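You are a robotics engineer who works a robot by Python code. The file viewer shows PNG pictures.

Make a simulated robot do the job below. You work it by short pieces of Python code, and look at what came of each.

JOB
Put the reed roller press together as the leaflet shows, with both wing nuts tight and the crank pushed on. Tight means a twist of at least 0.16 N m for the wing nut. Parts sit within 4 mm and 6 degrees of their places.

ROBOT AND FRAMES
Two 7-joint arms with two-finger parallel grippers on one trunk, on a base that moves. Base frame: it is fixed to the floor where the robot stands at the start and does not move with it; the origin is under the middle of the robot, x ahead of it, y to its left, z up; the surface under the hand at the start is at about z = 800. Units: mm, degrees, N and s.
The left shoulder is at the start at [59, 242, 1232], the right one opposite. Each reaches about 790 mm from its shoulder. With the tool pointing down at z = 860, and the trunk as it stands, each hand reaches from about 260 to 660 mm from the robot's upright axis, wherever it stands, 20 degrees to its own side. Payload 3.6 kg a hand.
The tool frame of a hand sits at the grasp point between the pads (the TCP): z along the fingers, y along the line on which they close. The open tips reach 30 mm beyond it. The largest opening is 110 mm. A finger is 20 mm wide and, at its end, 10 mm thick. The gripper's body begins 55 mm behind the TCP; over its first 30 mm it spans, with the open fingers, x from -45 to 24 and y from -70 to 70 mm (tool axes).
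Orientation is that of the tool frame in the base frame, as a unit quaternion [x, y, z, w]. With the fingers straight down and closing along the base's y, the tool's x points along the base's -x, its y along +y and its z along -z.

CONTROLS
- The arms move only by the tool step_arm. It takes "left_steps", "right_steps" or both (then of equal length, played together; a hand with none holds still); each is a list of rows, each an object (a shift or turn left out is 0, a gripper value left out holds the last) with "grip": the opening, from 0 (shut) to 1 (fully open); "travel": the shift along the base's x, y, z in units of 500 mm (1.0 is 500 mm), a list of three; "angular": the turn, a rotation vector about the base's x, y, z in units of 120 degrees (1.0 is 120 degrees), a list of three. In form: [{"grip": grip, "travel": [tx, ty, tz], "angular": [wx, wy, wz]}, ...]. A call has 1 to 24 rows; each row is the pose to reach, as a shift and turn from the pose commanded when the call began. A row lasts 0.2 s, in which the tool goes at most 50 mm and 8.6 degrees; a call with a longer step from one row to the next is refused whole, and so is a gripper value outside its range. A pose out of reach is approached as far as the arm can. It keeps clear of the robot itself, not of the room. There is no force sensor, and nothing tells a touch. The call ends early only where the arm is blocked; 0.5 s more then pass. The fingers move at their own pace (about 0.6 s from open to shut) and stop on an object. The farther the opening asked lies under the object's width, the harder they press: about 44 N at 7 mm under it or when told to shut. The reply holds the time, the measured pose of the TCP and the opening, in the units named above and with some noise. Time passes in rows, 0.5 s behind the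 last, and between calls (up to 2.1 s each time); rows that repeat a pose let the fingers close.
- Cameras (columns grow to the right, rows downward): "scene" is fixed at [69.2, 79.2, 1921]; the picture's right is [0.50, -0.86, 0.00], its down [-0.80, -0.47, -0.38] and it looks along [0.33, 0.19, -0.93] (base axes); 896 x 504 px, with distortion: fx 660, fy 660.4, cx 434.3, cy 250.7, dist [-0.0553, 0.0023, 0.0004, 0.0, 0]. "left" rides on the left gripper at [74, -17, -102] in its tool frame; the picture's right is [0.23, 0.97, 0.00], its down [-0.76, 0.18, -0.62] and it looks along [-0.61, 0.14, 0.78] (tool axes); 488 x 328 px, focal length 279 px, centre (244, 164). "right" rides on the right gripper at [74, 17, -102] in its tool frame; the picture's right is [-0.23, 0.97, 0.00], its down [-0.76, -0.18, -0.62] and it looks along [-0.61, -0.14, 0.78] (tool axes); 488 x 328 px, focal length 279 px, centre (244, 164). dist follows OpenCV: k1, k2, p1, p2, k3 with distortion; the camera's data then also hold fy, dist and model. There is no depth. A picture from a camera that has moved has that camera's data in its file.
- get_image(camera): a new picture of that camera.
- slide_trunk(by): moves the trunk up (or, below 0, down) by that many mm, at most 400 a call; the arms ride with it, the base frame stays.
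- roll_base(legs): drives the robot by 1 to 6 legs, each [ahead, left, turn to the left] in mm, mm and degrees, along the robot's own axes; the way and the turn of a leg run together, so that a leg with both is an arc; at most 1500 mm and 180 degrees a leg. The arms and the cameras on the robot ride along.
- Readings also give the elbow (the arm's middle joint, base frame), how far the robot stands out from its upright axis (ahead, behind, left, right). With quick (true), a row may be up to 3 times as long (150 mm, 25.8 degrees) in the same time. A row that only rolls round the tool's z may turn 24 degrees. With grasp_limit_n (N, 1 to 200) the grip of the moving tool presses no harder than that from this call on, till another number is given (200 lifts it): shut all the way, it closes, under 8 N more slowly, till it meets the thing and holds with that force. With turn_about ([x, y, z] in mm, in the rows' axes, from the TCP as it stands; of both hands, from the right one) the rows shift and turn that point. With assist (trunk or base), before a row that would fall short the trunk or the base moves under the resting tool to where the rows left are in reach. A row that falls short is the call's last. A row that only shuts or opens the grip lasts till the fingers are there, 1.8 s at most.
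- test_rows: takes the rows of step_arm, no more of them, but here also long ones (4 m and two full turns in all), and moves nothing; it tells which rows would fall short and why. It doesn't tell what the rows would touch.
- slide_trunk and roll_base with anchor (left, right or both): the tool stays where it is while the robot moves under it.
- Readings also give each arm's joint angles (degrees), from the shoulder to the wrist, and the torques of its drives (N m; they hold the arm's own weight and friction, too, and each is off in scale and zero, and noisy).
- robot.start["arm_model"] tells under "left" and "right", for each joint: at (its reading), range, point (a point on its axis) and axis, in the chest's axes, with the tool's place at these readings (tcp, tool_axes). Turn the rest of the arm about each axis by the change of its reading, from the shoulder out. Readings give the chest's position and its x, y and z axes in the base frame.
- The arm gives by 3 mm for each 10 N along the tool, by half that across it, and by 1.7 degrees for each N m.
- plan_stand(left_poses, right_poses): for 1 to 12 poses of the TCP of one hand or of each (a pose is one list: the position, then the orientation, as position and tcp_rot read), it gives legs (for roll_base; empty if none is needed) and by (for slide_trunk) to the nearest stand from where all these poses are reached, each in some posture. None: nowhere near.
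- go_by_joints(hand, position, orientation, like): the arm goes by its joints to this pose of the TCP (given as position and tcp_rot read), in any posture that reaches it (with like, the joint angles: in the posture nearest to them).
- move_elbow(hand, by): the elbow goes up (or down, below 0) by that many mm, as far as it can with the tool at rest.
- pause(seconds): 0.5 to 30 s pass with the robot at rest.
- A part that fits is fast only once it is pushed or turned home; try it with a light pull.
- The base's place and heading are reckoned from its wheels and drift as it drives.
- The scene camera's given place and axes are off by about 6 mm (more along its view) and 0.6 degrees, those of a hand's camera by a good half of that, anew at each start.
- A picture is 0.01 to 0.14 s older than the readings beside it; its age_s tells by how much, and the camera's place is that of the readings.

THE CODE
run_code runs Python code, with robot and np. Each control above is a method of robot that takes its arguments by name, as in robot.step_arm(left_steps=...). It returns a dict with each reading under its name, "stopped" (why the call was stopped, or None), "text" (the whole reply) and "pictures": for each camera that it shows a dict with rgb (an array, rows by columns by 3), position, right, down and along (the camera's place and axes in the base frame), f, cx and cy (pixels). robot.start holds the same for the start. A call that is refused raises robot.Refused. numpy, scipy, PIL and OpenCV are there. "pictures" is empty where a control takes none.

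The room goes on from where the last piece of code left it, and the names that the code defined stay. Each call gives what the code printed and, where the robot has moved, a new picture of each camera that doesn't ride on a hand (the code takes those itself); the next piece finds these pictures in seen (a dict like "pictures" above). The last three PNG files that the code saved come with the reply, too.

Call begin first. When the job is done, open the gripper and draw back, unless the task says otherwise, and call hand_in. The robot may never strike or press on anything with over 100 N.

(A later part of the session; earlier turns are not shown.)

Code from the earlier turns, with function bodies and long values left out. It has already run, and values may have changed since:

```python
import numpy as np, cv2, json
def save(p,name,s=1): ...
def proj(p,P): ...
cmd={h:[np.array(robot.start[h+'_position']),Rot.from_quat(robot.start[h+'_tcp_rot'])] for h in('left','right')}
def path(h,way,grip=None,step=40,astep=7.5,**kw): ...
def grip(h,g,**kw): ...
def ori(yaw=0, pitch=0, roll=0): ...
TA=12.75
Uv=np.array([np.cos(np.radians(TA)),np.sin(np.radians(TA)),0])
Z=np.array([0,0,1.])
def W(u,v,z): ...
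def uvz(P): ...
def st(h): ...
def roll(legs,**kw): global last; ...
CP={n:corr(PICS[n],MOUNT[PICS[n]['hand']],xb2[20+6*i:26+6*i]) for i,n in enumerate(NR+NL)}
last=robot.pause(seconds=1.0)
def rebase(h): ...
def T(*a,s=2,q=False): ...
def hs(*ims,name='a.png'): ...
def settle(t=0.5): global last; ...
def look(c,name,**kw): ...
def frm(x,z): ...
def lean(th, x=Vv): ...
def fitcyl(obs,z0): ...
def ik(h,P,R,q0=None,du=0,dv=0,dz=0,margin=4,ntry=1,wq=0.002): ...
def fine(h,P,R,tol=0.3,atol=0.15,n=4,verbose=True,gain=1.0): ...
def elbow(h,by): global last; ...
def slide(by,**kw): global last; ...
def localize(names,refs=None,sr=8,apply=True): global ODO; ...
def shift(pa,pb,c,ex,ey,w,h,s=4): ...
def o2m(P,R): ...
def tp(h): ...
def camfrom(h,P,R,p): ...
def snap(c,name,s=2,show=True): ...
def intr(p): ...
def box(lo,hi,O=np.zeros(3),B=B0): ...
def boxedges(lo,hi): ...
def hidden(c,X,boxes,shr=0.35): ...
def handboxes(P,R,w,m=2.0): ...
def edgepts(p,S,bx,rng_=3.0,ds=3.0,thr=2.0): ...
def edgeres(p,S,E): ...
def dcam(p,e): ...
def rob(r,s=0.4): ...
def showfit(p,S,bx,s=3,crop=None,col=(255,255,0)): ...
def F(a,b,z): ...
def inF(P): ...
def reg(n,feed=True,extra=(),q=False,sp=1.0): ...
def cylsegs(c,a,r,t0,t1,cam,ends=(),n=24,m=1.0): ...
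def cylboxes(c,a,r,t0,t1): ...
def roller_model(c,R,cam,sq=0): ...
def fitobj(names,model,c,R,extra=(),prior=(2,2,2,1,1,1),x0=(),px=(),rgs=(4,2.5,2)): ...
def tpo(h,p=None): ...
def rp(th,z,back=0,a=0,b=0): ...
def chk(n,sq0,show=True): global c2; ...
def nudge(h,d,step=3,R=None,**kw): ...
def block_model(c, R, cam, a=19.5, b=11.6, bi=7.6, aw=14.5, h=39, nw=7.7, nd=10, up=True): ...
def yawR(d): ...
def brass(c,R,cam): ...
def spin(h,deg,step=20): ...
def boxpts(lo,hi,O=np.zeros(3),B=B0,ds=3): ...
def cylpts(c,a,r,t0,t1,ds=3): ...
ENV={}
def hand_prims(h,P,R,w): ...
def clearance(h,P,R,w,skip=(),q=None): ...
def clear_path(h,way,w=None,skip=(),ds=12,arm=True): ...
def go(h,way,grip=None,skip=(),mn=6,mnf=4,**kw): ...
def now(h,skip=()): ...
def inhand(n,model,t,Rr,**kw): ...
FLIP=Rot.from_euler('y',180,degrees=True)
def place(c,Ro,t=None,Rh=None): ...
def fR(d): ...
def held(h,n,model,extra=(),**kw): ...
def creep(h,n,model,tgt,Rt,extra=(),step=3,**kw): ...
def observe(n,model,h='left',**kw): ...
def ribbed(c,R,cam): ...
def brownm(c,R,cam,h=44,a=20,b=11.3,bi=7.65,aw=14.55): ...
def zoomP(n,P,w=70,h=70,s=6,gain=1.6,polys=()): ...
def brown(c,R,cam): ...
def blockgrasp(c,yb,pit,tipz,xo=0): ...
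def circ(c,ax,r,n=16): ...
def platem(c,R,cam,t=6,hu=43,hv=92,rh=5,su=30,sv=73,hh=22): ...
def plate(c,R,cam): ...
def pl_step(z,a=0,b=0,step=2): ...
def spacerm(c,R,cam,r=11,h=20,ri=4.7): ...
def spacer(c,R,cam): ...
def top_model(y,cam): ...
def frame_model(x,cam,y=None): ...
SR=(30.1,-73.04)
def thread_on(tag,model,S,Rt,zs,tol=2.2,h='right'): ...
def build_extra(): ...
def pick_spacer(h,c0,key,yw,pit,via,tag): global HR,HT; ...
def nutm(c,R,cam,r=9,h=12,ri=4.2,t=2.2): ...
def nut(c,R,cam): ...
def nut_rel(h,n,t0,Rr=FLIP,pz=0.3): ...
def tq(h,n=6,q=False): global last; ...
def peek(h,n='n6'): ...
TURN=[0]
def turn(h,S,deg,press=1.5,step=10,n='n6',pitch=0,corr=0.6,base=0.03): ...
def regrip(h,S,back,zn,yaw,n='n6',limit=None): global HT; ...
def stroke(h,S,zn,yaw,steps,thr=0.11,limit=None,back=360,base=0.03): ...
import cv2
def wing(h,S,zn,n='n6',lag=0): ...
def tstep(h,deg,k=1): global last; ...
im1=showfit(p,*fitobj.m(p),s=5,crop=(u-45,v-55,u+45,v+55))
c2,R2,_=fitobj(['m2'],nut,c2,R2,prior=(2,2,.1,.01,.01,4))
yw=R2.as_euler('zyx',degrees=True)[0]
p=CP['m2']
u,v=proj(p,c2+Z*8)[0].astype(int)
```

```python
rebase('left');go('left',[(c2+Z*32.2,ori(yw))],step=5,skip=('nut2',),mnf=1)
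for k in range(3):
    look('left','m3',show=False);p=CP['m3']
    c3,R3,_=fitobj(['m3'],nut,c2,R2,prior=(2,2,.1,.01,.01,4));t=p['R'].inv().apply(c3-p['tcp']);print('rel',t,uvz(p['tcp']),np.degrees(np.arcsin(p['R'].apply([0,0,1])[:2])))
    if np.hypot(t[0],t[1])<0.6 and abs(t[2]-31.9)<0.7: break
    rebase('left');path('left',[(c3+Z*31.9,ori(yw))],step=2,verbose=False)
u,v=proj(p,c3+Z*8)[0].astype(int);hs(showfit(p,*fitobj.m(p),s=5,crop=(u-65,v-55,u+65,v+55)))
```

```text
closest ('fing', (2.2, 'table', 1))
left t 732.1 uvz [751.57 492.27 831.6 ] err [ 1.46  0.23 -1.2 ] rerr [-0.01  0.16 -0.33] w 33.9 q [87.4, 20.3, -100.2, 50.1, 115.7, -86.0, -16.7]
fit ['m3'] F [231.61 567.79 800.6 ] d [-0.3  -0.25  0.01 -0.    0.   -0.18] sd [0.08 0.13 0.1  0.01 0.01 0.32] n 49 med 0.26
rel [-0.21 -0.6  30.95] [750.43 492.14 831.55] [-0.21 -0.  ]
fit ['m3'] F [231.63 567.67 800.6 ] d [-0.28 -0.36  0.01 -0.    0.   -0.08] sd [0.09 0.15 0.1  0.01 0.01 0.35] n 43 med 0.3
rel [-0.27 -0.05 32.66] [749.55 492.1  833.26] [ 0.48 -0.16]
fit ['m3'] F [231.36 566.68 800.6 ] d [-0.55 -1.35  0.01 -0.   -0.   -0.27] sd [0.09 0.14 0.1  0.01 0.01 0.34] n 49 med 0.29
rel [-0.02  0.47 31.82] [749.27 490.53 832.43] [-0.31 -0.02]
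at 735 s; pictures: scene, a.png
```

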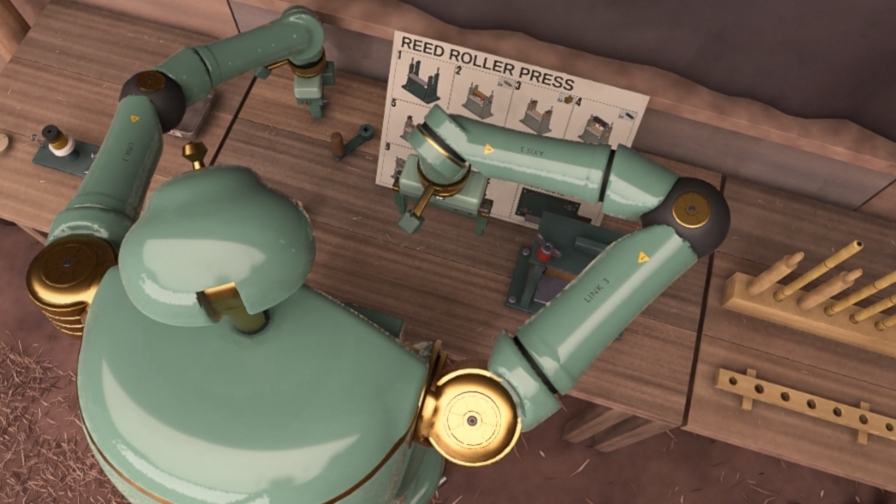

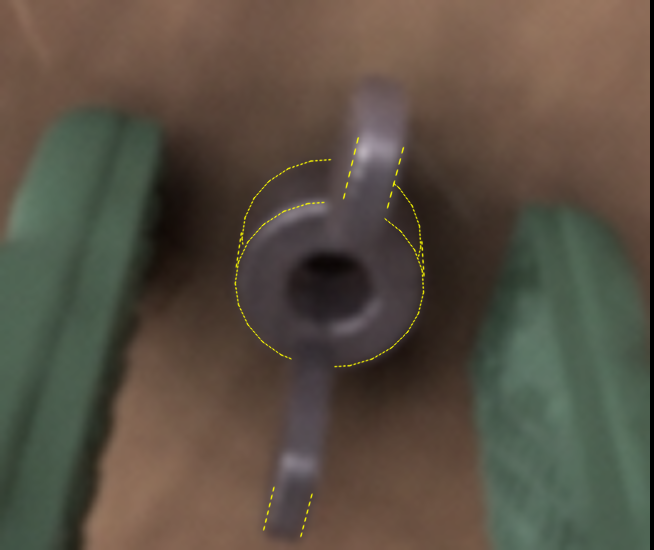

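```python
grip('left',0.0);del ENV['nut2']
t1,r1=nut_rel('left','m4',np.array([0,0,31.8]))
rebase('left');P,R=cmd['left'];go('left',[(P+Z*30-Uv*8,None),(W(690,480,960),None)],step=20,mnf=0.5)
t2,r2=nut_rel('left','m5',np.array([0,0,31.8]))
hs(showfit(CP['m5'],*fitobj.m(CP['m5']),5,(190,65,290,185)),zoomP('m4',c3+Z*8,100,120,5,gain=1.2))
```

```text
left t 735.1 uvz [750.37 490.59 831.8 ] err [ 0.55 -1.08 -0.7 ] rerr [ 0.06  0.41 -0.33] w 16.7 q [87.4, 20.3, -100.1, 50.2, 115.8, -86.2, -16.5]
fit ['m4'] F [231.36 567.21 800.23] d [-0.07  0.09  0.   -0.    0.    0.31] sd [0.13 0.21 0.29 0.01 0.01 0.35] n 22 med 0.22
in hand [ 0.11 -0.03 31.8 ] [ 0.   -0.   -0.31]
  closest ('fing', (11.3, 'table', 0))
left t 737.7 uvz [689.67 481.05 959.  ] err [-0.33  1.05 -1.  ] rerr [-0.02  0.08  0.07] w 16.7 q [105.5, 33.5, -104.7, 83.2, 125.9, -95.7, 5.0]
fit ['m5'] F [170.61 556.44 928.52] d [-0.11 -0.04 -0.02 -0.    0.    0.64] sd [0.14 0.21 0.29 0.01 0.01 0.39] n 26 med 0.35
in hand [-0.01 -0.12 31.82] [ 0.   -0.   -0.64]
at 738 s; pictures: scene, a.png
```

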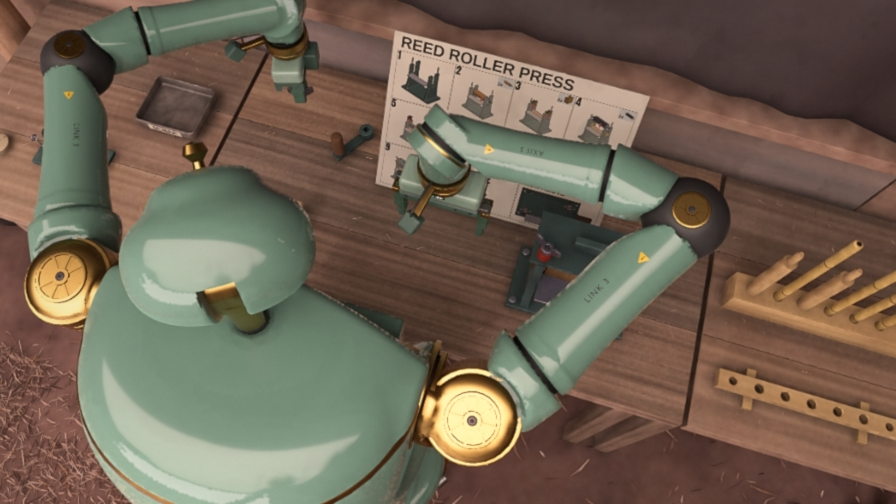

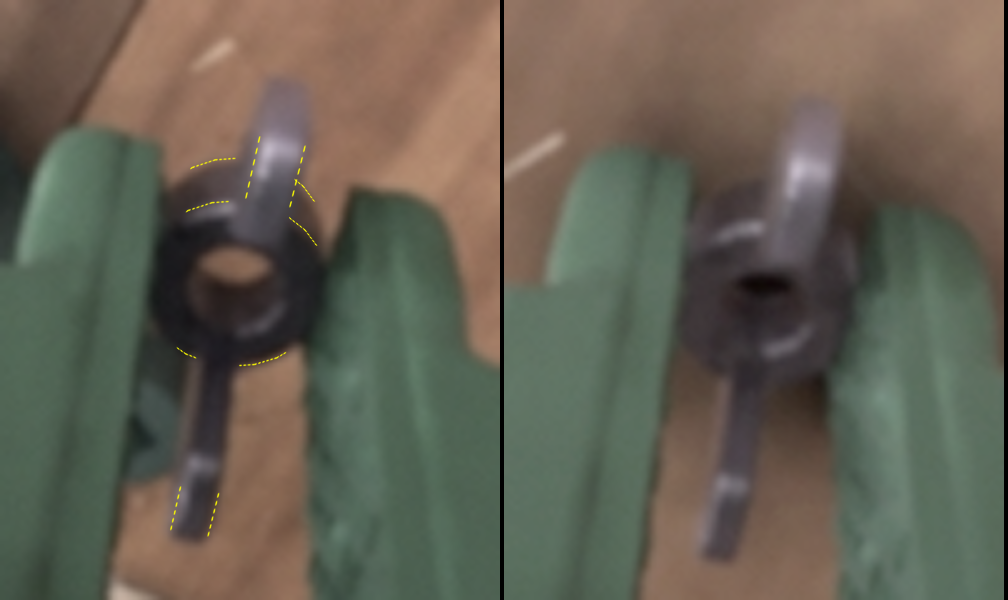

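```python
HT=np.array([0,0,31.8]);HR=FLIP
rebase('left');go('left',[(W(530,440,1050),ori(TA-30))])
slide(70)
print(uvz(tp('left')[0]),uvz(tp('right')[0]))
go('right',[(W(470,130,1125),ori(TA+0))])
now('left');now('right')
```

```text
left t 739.8 uvz [ 530.7   440.03 1049.6 ] err [ 0.7   0.03 -0.4 ] rerr [ 0.11 -0.04  0.23] w 16.7 q [130.3, 39.8, -113.3, 122.3, 136.1, -90.8, 72.3]
None [ 166.78  283.48 1248.3 ] [0.0958, 0.0217, 0.9952] [-362.0, 401.0]
[ 532.18  439.34 1118.93] [ 491.47  162.36 1109.69]
right t 742.0 uvz [ 469.58  129.15 1126.4 ] err [-0.42 -0.85  1.4 ] rerr [ 0.03  0.23 -0.01] w 110.0 q [118.6, 43.9, -100.2, 130.3, -104.7, 101.3, -127.2]
{'body': (239.3, 'leaf'), 'back': (250.9, 'leaf'), 'fing': (232.6, 'leaf'), 'cam': (336.6, 'leaf'), 'wrist': (278.3, 'leaf'), 'arm': (257.7, 'wall')} [ 415.38  702.04 1364.3 ]
{'body': (144.6, 'nutL'), 'back': (175.7, 'nutL'), 'fing': (68.5, 'nutL'), 'cam': (218.4, 'nutL'), 'wrist': (208.5, 'nutL'), 'arm': (229.2, 'nutL')} [ 409.26 -155.56 1338.9 ]
at 742 s; pictures: scene
```

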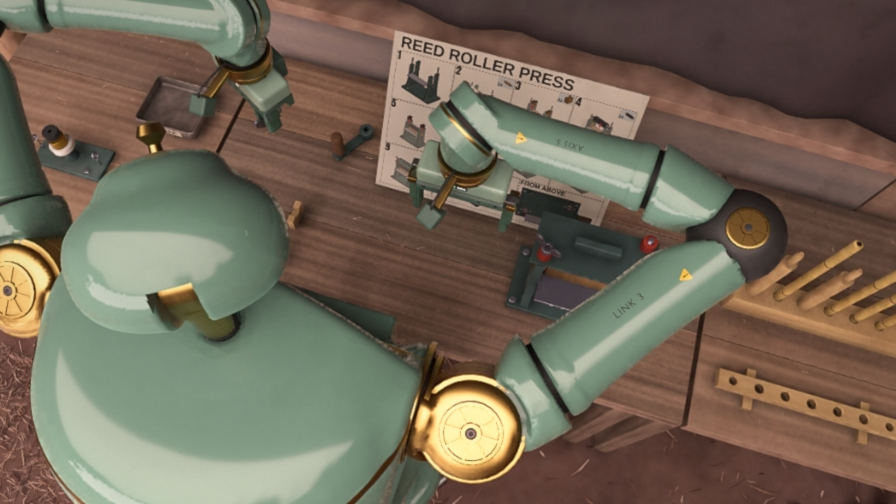

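```python
roll([[-8,-415,0]])
KF={h:None for h in('left','right')}
rebase('left');rebase('right');st('left');st('right')
go('right',[(W(450,-265,1110),ori(TA+30))])
look('right','la',show=False)
go('right',[(W(450,-265,1100),ori(TA+0))])
look('right','lc',show=False);look('left','lb',show=False)
localize(['la','lc'])
hs(CP['la']['rgb'],CP['lc']['rgb'],CP['lb']['rgb'])
```

```text
None [144.1, -95.4, 12.7] [ 119.49 -124.85    0.  ] [456.0, 306.0, 488.0, 502.0]
left t 745.0 uvz [ 524.25   26.86 1120.2 ] err [ 0.69 -0.71 -0.3 ] rerr [-0.05 -0.   -0.01] w 16.7 q [125.1, 38.6, -112.9, 117.2, 136.4, -92.0, 69.3]
right t 745.0 uvz [ 460.49 -280.75 1127.6 ] err [0.6  0.4  0.24] rerr [-0.04 -0.03  0.08] w 110.0 q [118.7, 43.7, -100.1, 130.1, -104.5, 101.4, -127.2]
right t 746.6 uvz [ 451.49 -266.62 1109.6 ] err [ 1.49 -1.62 -0.4 ] rerr [-0.02  0.11  0.17] w 110.0 q [117.7, 40.5, -102.0, 131.9, -105.2, 97.3, -151.4]
right t 748.9 uvz [ 450.83 -267.29 1099.  ] err [ 0.83 -2.29 -1.  ] rerr [-0.1   0.13  0.22] w 110.0 q [114.3, 40.8, -100.6, 132.3, -108.3, 98.6, -121.2]
odo [-1.05 -2.02 -0.  ] was [-0.85 -0.21  0.  ] n 95 med 0.21 inl 0.96
   la 52 [-0.92 -1.94 -0.14]
   lc 43 [-1.05 -2.07 -0.28]
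at 750 s; pictures: scene, a.png
```

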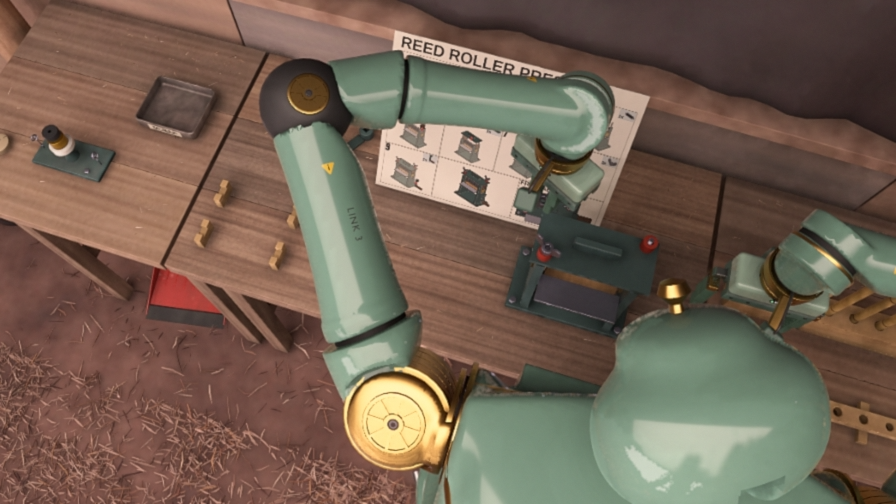

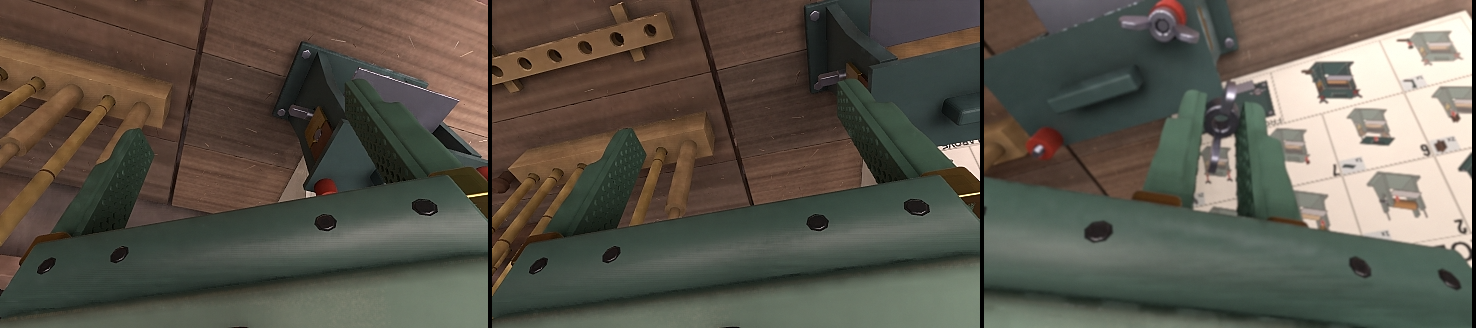

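```python
rebase('right')
go('right',[(W(470,-330,1080),ori(TA-30,0))],grip=1.0)
go('right',[(W(480,-330,1030),ori(TA-30,22))])
look('right','k1',show=False)
go('right',[(W(490,-270,1030),ori(TA-55,28))])
look('right','k2',show=False)
hs(*[cv2.resize(CP[n]['rgb'],None,fx=2,fy=2,interpolation=cv2.INTER_CUBIC) for n in('k1','k2')])
```

```text
right t 751.4 uvz [ 469.66 -328.14 1079.2 ] err [-0.34  1.86 -0.8 ] rerr [-0.   -0.   -0.36] w 110.0 q [112.1, 52.7, -103.6, 132.2, -113.8, 100.1, -102.7]
right t 752.5 uvz [ 480.67 -327.05 1031.7 ] err [0.67 2.95 1.7 ] rerr [ 0.13  0.04 -0.18] w 110.0 q [110.5, 43.8, -115.3, 140.7, -144.8, 103.2, -83.6]
right t 754.3 uvz [ 490.13 -267.57 1029.4 ] err [ 0.13  2.43 -0.6 ] rerr [-0.12 -0.13 -0.29] w 110.0 q [106.7, 22.4, -111.0, 127.1, -142.6, 119.6, -61.3]
at 755 s; pictures: scene, a.png
```

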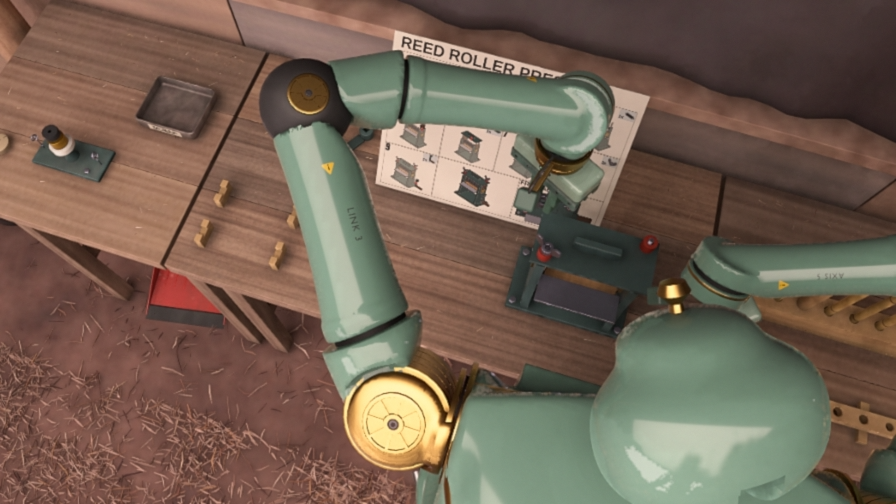

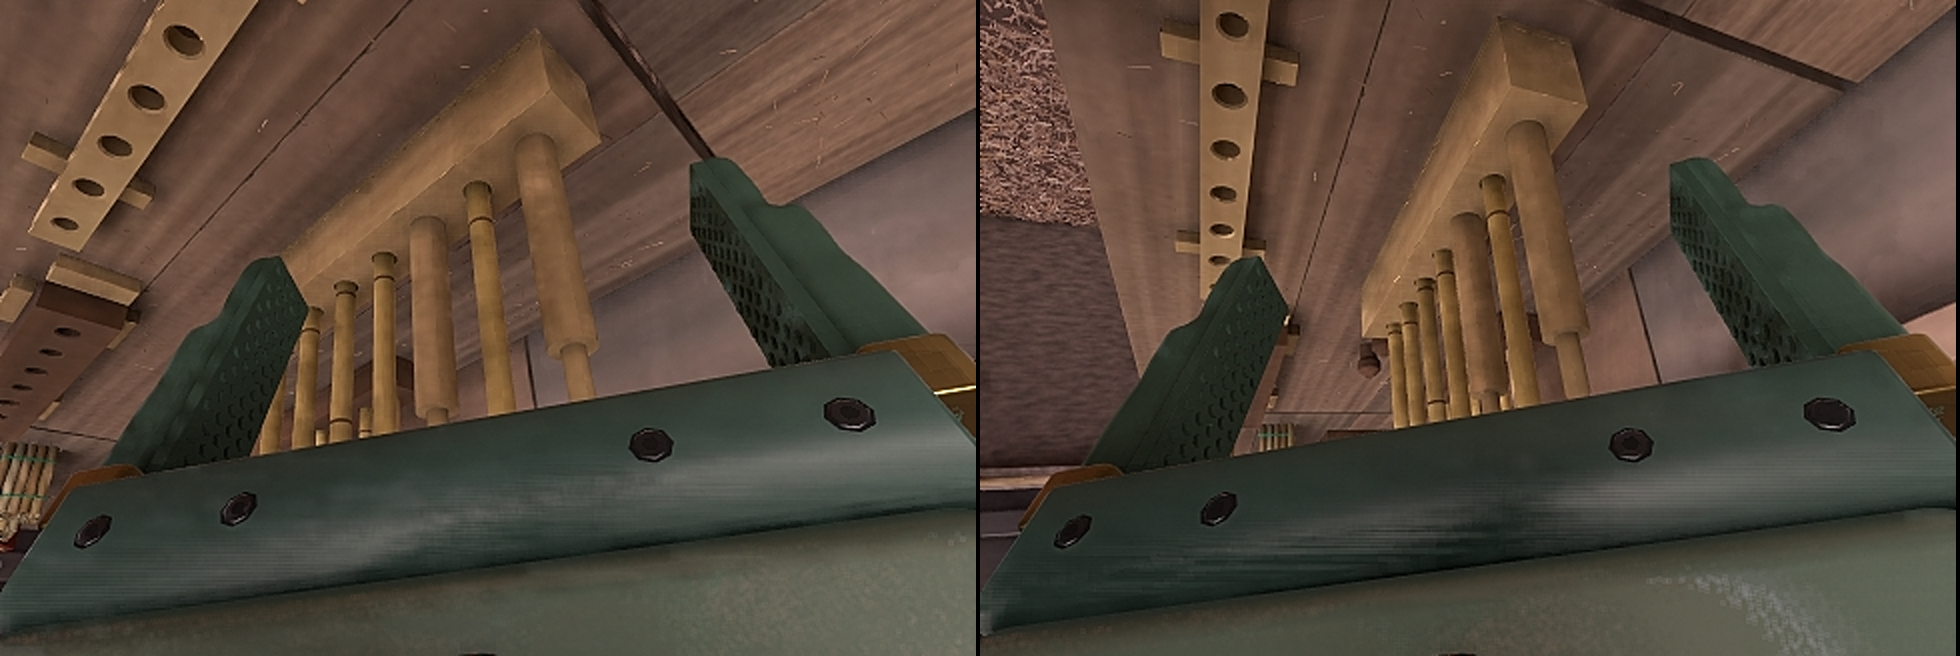

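```python
a=T('k1',545,68,'k2',1508-980,86);b=T('k1',599,138,'k2',1586-980,106);c=T('k1',536,147,'k2',1524-980,132);d=T('k1',571,346,'k2',1566-980,335);e=T('k1',477,189,'k2',1491-980,181);f_=T('k1',436,410,'k2',1491-980,393)
sc=seen['scene'];CP['sc']=sc
# heights from the scene picture
for X,(uu,vv) in((c,(799,256)),(e,(860,244))):
    zs=np.arange(850,1200,2.);pp=proj(sc,np.array([[X[0],X[1],z] for z in zs]));i=np.argmin(np.hypot(pp[:,0]-uu,pp[:,1]-vv));print(uvz(X),zs[i],pp[i])
```

```text
uvz [ 560.61 -337.22  860.74] [4.48, 4.48]
uvz [ 616.19 -342.41  856.77] [0.53, 0.53]
uvz [ 592.02 -369.83  858.09] [0.69, 0.69]
uvz [ 594.13 -373.15  984.66] [0.1, 0.1]
uvz [ 592.34 -415.8   856.86] [0.41, 0.41]
uvz [ 596.48 -465.64  983.65] [0.08, 0.08]
[ 592.02 -369.83  858.09] 1000.0 [804.68 263.92]
[ 592.34 -415.8   856.86] 1080.0 [865.5  252.38]
at 755 s; pictures: none, as the robot has not moved
```

```python
ENV['rack']=np.vstack([boxpts([562,-720,800],[622,-335,862],ds=8),boxpts([579,-720,860],[609,-402,1130],ds=8),cylpts(W(593,-371,860),Z,14,0,175,ds=5)])
rebase('right')
go('right',[(W(470,-300,1060),ori(TA-100,0))],grip=0.6)
go('right',[(W(470,-300,1060),ori(TA-200,0))])
go('right',[(W(470,-300,1060),ori(TA-285,0)),(W(472,-295,1020),ori(TA-285,38))])
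now('right')
look('right','n7',show=False);reg('n7');save(CP['n7'],'a.png',2)
```

```text
right t 756.6 uvz [ 470.62 -298.53 1060.7 ] err [0.62 1.47 0.7 ] rerr [-0.03 -0.16 -0.16] w 65.5 q [92.9, 47.6, -86.2, 131.1, -127.5, 113.1, -33.7]
right t 760.0 uvz [ 471.73 -298.16 1059.6 ] err [ 1.73  1.84 -0.4 ] rerr [ 0.03  0.11 -0.09] w 65.5 q [79.3, 45.4, -70.7, 130.7, -140.4, 129.5, 56.3]
right t 764.0 uvz [ 473.8  -294.43 1020.7 ] err [1.8  0.57 0.7 ] rerr [-0.03  0.    0.28] w 65.5 q [31.4, 59.3, -34.1, 135.8, -125.4, 82.7, 138.5]
{'body': (54.6, 'rack'), 'back': (68.4, 'rack'), 'fing': (62.2, 'rack'), 'cam': (128.0, 'rack'), 'wrist': (81.8, 'rack'), 'arm': (92.0, 'rack')} [ 273.64 -628.49 1099.6 ]
reg n7 [ 0.09  0.46  0.48  0.02  0.03 -0.01] sd [0.36 0.61 0.35] n 97 med 0.16 tcp F [ -42.26 -220.12 1020.91]
at 765 s; pictures: scene, a.png
```

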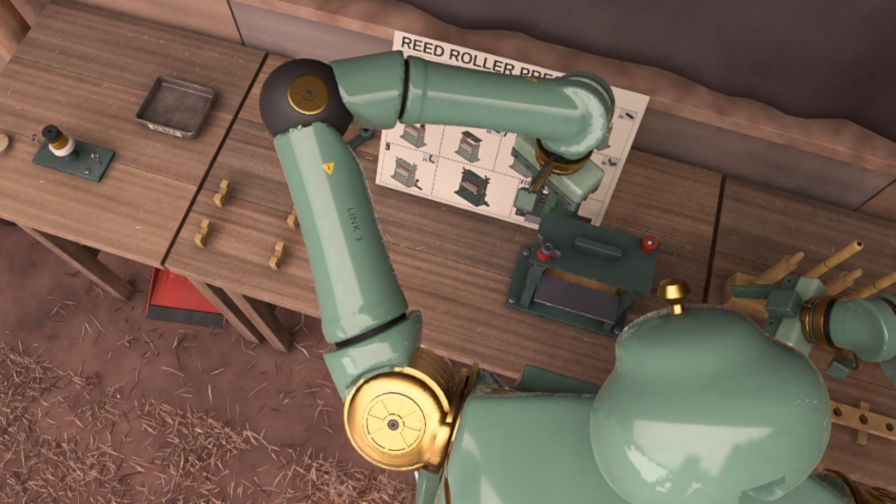

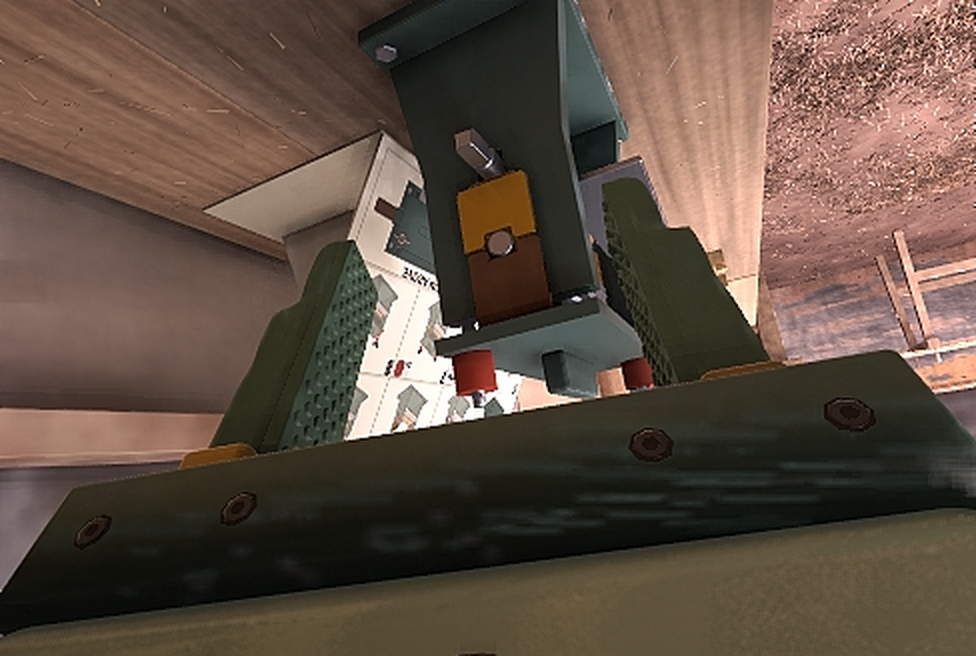

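```python
rebase('right');go('right',[(W(472,-295,1035),ori(TA-285,46))]);now('right')
rebase('left')
go('left',[(F(0,-20,1110),ori(TA+10)),(F(*SR,1100),fR(60)*FLIP.inv())],step=25)
c,Ro=held('left','n6',nut)
c,Ro=creep('left','n6',nut,(*SR,1040),fR(60),step=10)
cn,Rn,_=observe('n7',nut,prior=(2,2,2,.01,.01,.01))
hs(cv2.resize(CP['n6']['rgb'],None,fx=2,fy=2),zoomP('n7',F(*SR,1030),70,80,8,gain=1.5))
```

```text
right t 765.3 uvz [ 474.34 -294.34 1036.  ] err [2.34 0.66 1.  ] rerr [ 0.19  0.1  -0.16] w 65.5 q [23.7, 61.2, -26.3, 136.1, -116.9, 73.6, 136.6]
{'body': (57.6, 'rack'), 'back': (68.5, 'rack'), 'fing': (63.1, 'rack'), 'cam': (129.7, 'rack'), 'wrist': (84.9, 'rack'), 'arm': (96.6, 'rack')} [ 251.76 -638.2  1105.4 ]
left t 768.5 uvz [ 546.01 -147.03 1099.  ] err [ 0.62  1.09 -1.  ] rerr [ 0.14 -0.32  0.01] w 16.7 q [131.3, 0.8, -124.1, 94.2, 148.4, -71.4, 151.5]
reg n6 [-0.66  0.79  0.93  0.03  0.02  0.02] sd [0.28 0.26 0.52] n 110 med 0.18 tcp F [  28.23  -72.19 1099.99]
held at F [  28.36  -72.05 1068.19] rot [59.95 -0.24  0.24]
held at F [  30.75  -72.09 1040.97] rot [59.86  0.19  0.06]
reg n7 [-0.3   0.7  -0.01 -0.    0.04  0.01] sd [0.36 0.58 0.34] n 118 med 0.16 tcp F [ -42.12 -220.61 1035.19]
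pred [  30.75  -72.1  1040.97]
fit ['n7'] F [  30.75  -72.18 1039.63] d [ 0.   -0.08 -1.34  0.    0.   -0.  ] sd [1.94 1.98 0.29 0.01 0.01 0.01] n 8 med 0.17
at 771 s; pictures: scene, a.png
```

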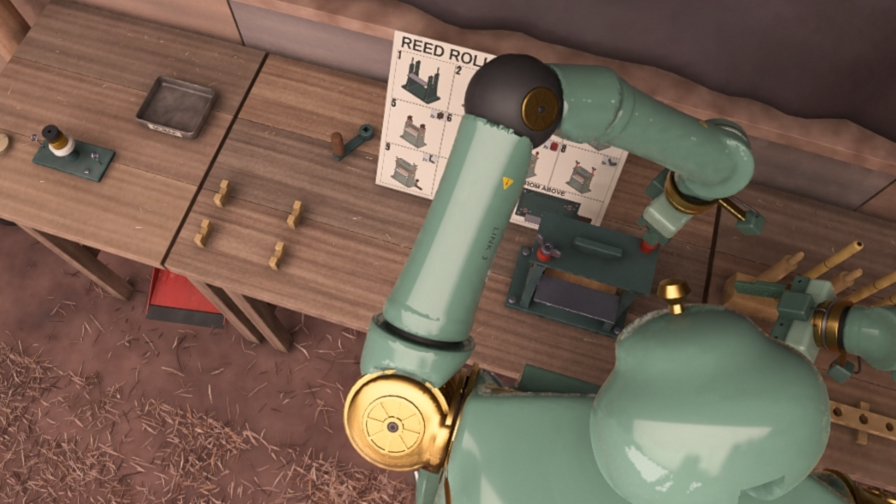

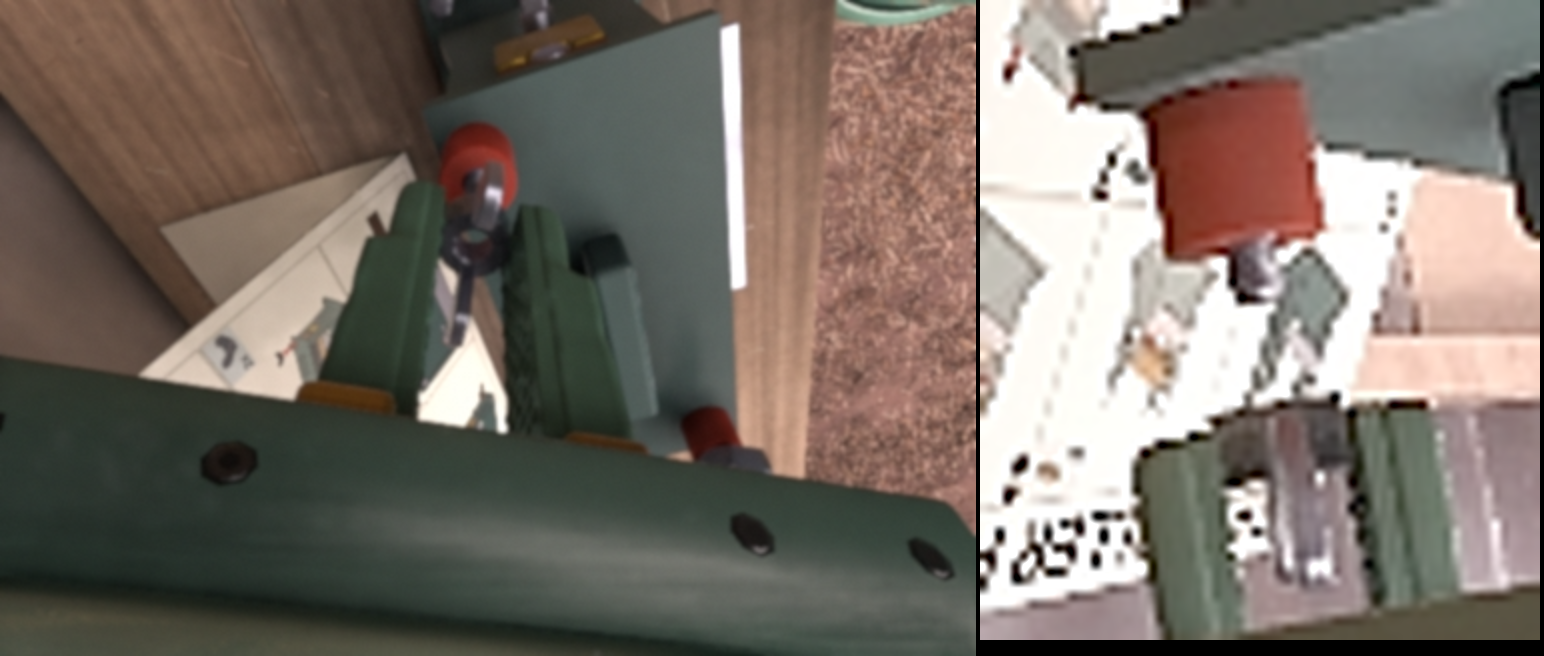

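```python
for z in (1032,1028.5,1028.5,1028.5):
    c,Ro=creep('left','n6',nut,(*SR,z),fR(60),step=2.5)
    if z<1029 and np.hypot(c[0]-SR[0],c[1]-SR[1])<0.5: break
def sideview(S,zc):
    p=look('right','n7',show=False);Pl,Rl=tp('left');reg('n7',extra=handboxes(Pl,Rl,last['left_gripper_width'],m=1),q=True)
    return zoomP('n7',F(*S,zc),50,60,10,gain=1.3,polys=[np.array([F(*S,1005),F(*S,1050)]),np.array([F(S[0]-14,S[1],1026),F(S[0]+14,S[1],1026)]),np.array([F(S[0]-14,S[1],1018.3),F(S[0]+14,S[1],1018.3)])])
hs(zoomP('n6',F(*SR,1032),80,100,6,gain=1.5,polys=[np.array([s[0] for s in circ(F(*SR,1026),Z,3.9)])]),sideview(SR,1028))
```

```text
held at F [  30.37  -73.68 1032.19] rot [59.89  0.18  0.07]
held at F [  28.96  -72.9  1027.6 ] rot [60.42  0.13 -0.41]
held at F [  30.33  -73.07 1029.59] rot [59.89 -0.17  0.26]
at 776 s; pictures: scene, a.png
```

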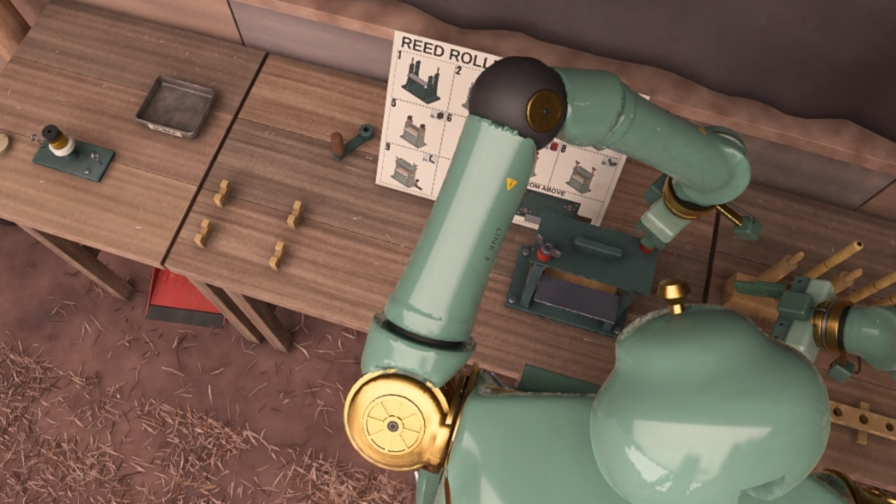

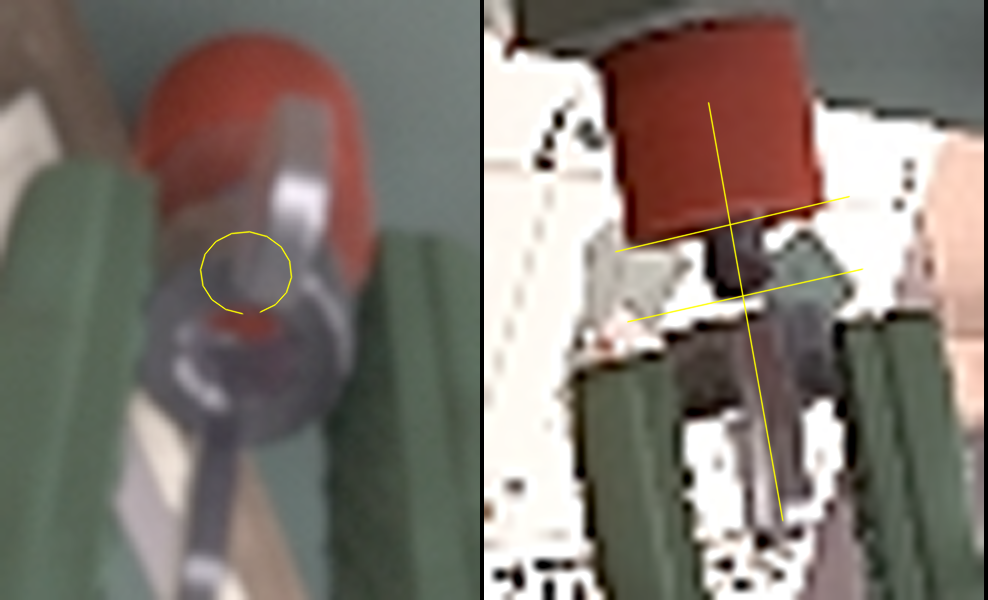

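```python
rebase('left');print(inF(cmd['left'][0])[2]-HT[2])
for i in range(3):
    nudge('left',[0,0,-2.3],step=1.5,verbose=False);P,R=cmd['left'];c,Ro=peek('left');print('cmd z',inF(P)[2]-HT[2],last['left_joint torques'])
hs(zoomP('n6',F(*SR,1032),80,100,6,gain=1.5,polys=[np.array([s[0] for s in circ(F(*SR,1026),Z,3.9)])]),sideview(SR,1028))
```

```text
1029.5908135748705
held at F [  31.16  -73.34 1027.58] rot [59.92 -0.18  0.27]
cmd z 1027.2908135748705 [14.14, 4.2, 4.66, -3.68, -0.05, 0.18, 0.03]
held at F [  29.77  -72.98 1025.31] rot [59.88 -0.17  0.25]
cmd z 1024.9908135748706 [14.29, 4.44, 4.46, -4.15, -0.29, 0.11, 0.03]
held at F [  29.78  -72.93 1025.26] rot [59.92 -0.16  0.27]
cmd z 1022.6908135748706 [12.14, 3.45, 3.43, -4.37, -0.58, 0.6, 0.0]
at 780 s; pictures: scene, a.png
```

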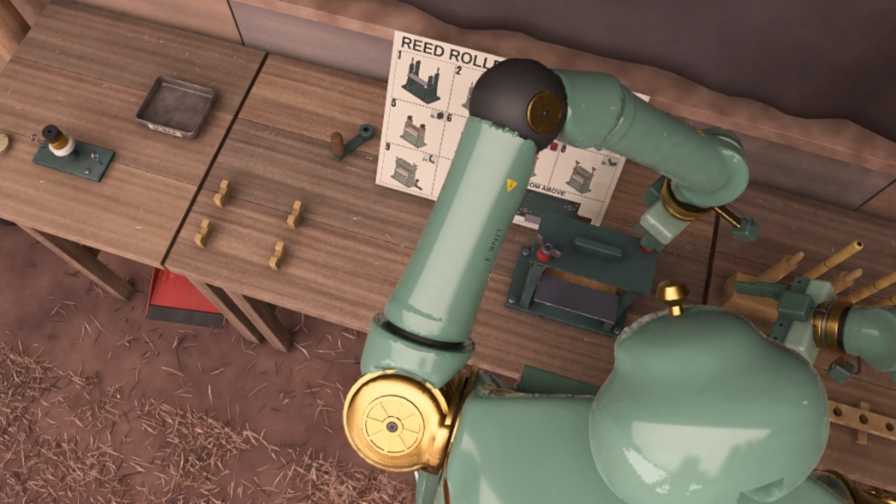

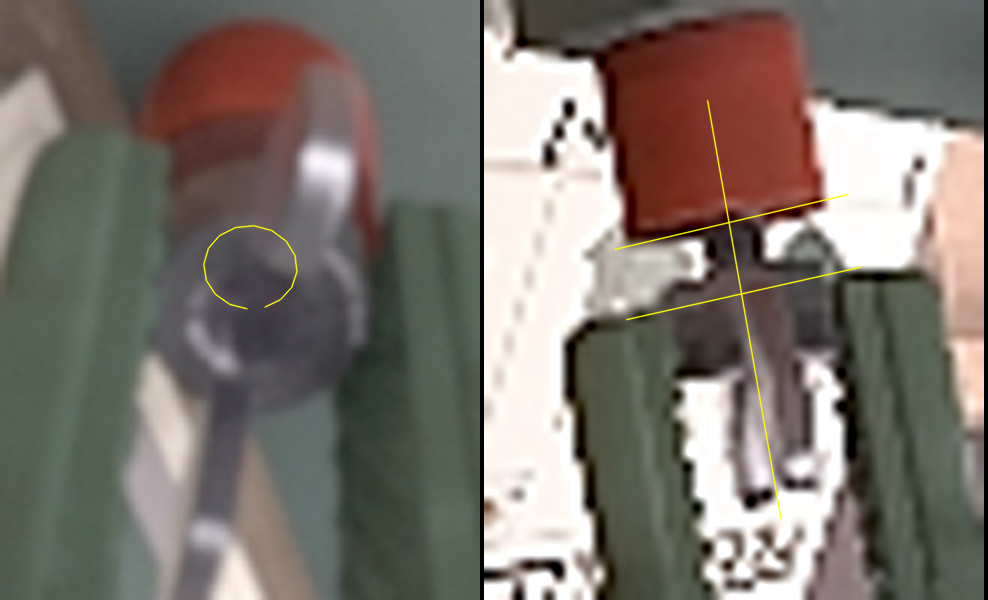

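```python
TURN[0]=0
for d in (30,60,60,60,45,45):
    c,t,dz=turn('left',SR,d,pitch=1.0,step=15)
    if abs(t)>0.15: break
hs(zoomP('n6',F(*SR,1032),80,100,6,gain=1.5),sideview(SR,1028))
```

```text
turn   30  nut F [  29.85  -72.85 1024.83] cmd-dz 2.2 tau -0.06 -0.02 q7 128 tilt [0.32 0.25] [11.98, 2.73, 3.85, -2.74, -0.23, 0.32]
turn   90  nut F [  30.41  -73.07 1023.11] cmd-dz 0.7 tau -0.06 -0.02 q7 77 tilt [ 0.18 -0.13] [12.27, 2.68, 3.86, -1.86, -0.16, -0.16]
turn  150  nut F [  29.77  -73.07 1023.66] cmd-dz 1.4 tau -0.07 -0.02 q7 24 tilt [0.03 0.14] [12.47, 1.65, 4.59, -1.27, -0.28, 0.14]
turn  210  nut F [  30.02  -72.97 1023.82] cmd-dz 1.7 tau -0.06 -0.03 q7 -29 tilt [-0.02  0.36] [12.7, 1.07, 4.84, -0.68, -0.29, 0.13]
turn  255  nut F [  30.17  -73.04 1023.85] cmd-dz 1.9 tau -0.07 -0.03 q7 -70 tilt [0.18 0.23] [13.11, 1.49, 4.73, -0.88, -0.78, -0.26]
turn  300  nut F [  30.05  -72.71 1023.4 ] cmd-dz 1.5 tau -0.07 0.00 q7 -109 tilt [-0.04  0.29] [13.7, 0.79, 5.34, -0.02, -0.63, -0.17]
at 790 s; pictures: scene, a.png
```

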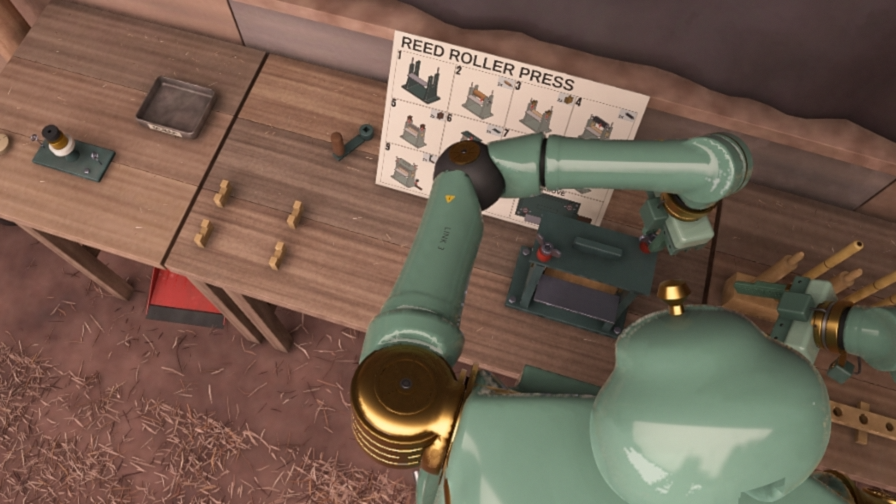

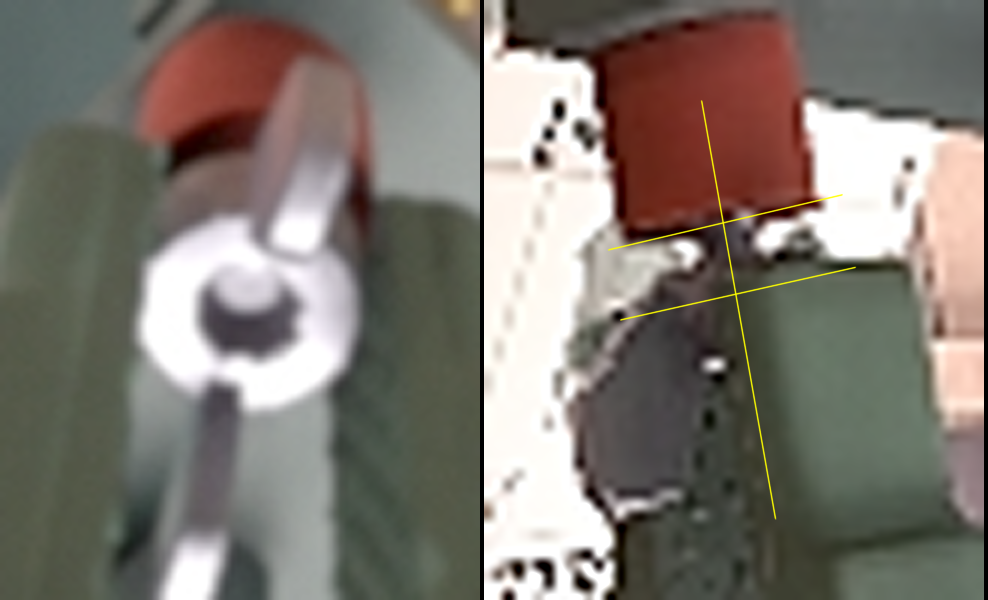

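```python
for d in (30,30):
    c,t,dz=turn('left',SR,d,pitch=1.0,step=15)
z0=c[2]
for i in range(3):
    nudge('left',[0,0,1.6],step=1.5,verbose=False);P,R=cmd['left'];c,Ro=peek('left');print('cmd z',inF(P)[2]-HT[2],last['left_joint torques'])
im=sideview(SR,1028)
P,R=cmd['left'];nudge('left',[0,0,c[2]-(inF(P)[2]-HT[2])-0.5],step=1.5,verbose=False);c,Ro=peek('left')
hs(zoomP('n6',F(*SR,1032),80,100,6,gain=1.5),im)
```

```text
turn  330  nut F [  29.99  -72.72 1023.41] cmd-dz 1.6 tau -0.03 -0.03 q7 -135 tilt [0.12 0.16] [12.85, 0.59, 4.58, 0.07, -0.63, -0.17]
turn  360  nut F [  29.84  -72.94 1023.84] cmd-dz 2.2 tau -0.04 -0.04 q7 -160 tilt [0.07 0.15] [12.5, 0.38, 4.28, 0.5, -0.49, -0.16]
held at F [  29.79  -72.99 1024.  ] rot [60.14 -0.14  0.15]
cmd z 1023.2908135748705 [13.65, -0.77, 5.28, 1.37, -0.18, 0.11, 0.02]
held at F [  29.81  -72.92 1023.99] rot [60.19 -0.14  0.1 ]
cmd z 1024.8908135748704 [14.77, -0.83, 5.91, 1.71, -0.25, 0.04, 0.0]
held at F [  29.8   -72.96 1024.05] rot [60.17 -0.13  0.1 ]
cmd z 1026.4908135748703 [17.09, -1.47, 7.6, 2.03, -0.42, -0.12, 0.04]
held at F [  29.77  -72.98 1023.97] rot [60.13 -0.17  0.14]
at 797 s; pictures: scene, a.png
```

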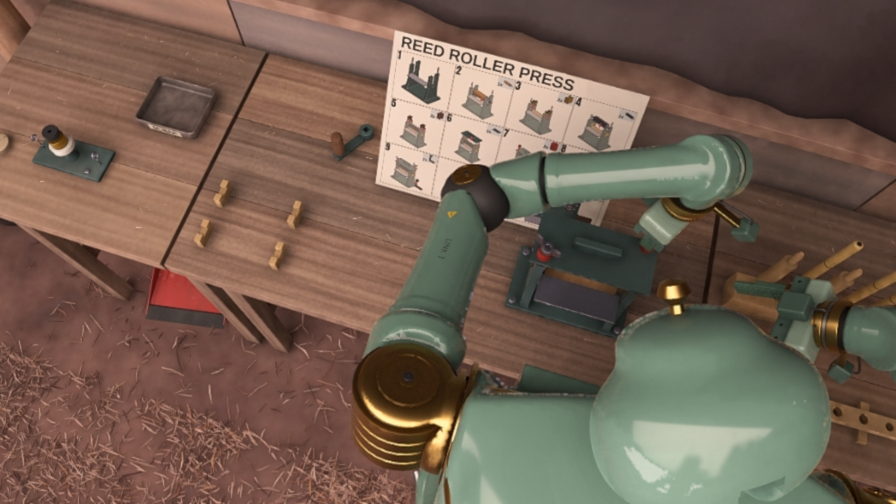

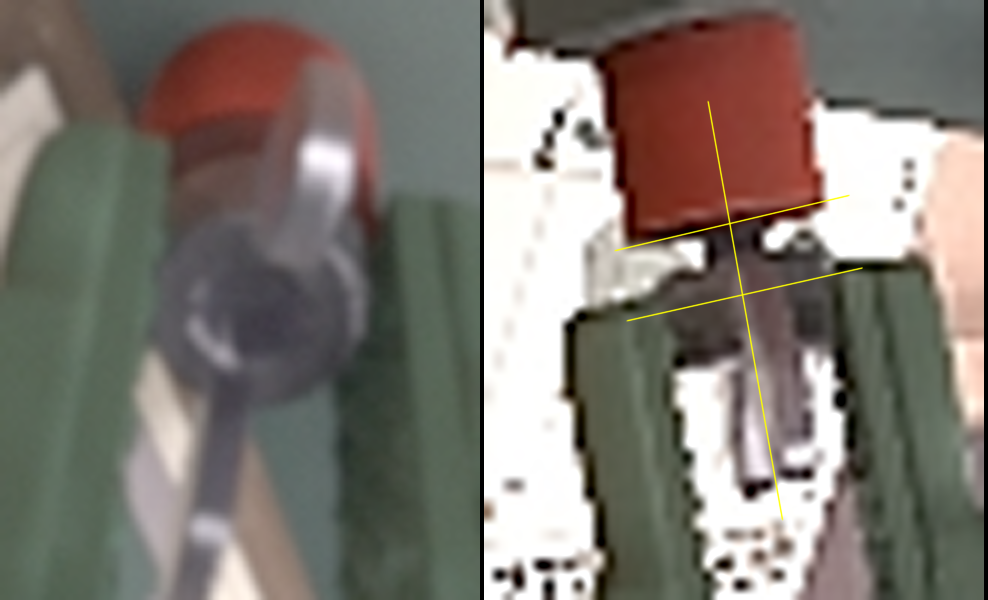

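```python
def stroke(h,S,zn,yaw,steps,thr=0.13,limit=None,back=360,base=0.03):
    regrip(h,S,back,zn,yaw,limit=limit);tot=0
    for d in steps:
        c,t,dz=turn(h,S,d,pitch=1.25,step=15,base=base);tot+=d
        if abs(t)>thr: break
    return zn-1.25*tot/360,tot,t
zn,tot,t=stroke('left',SR,1023.4,60,[90,90,90,60,30])
hs(wing('left',SR,zn),zoomP('n6',F(*SR,1032),80,100,6,gain=1.5),sideview(SR,1028))
```

```text
fit ['n6'] F [  30.08  -73.04 1023.02] d [-0.02  0.   -0.38 -0.   -0.   -1.59] sd [0.07 0.1  0.38 0.01 0.01 0.44] n 35 med 0.38
regripped at [  29.75  -72.96 1023.85] nut z 1023.0 wing yaw 58.4 w 16.9 tau 0.04 q7 150.9 HT [ 0.   0.  33.1]
turn  450  nut F [  30.34  -73.01 1021.29] cmd-dz -1.7 tau -0.05 -0.02 q7 77 tilt [-0.01 -0.02] [14.82, 3.43, 5.47, -2.4, -0.21, -0.37]
turn  540  nut F [  29.47  -74.36 1020.78] cmd-dz -1.9 tau -0.06 -0.02 q7 -3 tilt [-0.12 -0.09] [14.52, 1.76, 6.2, -0.36, 0.26, -0.09]
turn  630  nut F [  30.03  -72.95 1021.79] cmd-dz -0.6 tau 0.01 0.04 q7 -84 tilt [-0.44  0.07] [15.4, 0.81, 6.68, 0.17, -0.31, 0.1]
turn  690  nut F [  29.97  -72.44 1020.84] cmd-dz -1.4 tau -0.01 0.06 q7 -135 tilt [-0.28  0.32] [14.26, -1.01, 5.89, 1.72, 0.4, 0.57]
turn  720  nut F [  29.88  -72.7  1021.6 ] cmd-dz -0.5 tau -0.02 0.02 q7 -159 tilt [-0.35  0.15] [14.07, -1.42, 5.37, 2.12, 0.4, 0.54]
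  tool yaw 59.8 wing 66.6 lag 6.8 nut z 1022.3 n 18 tcp [  30.04  -72.85 1054.79] w 16.9
at 817 s; pictures: scene, a.png
```

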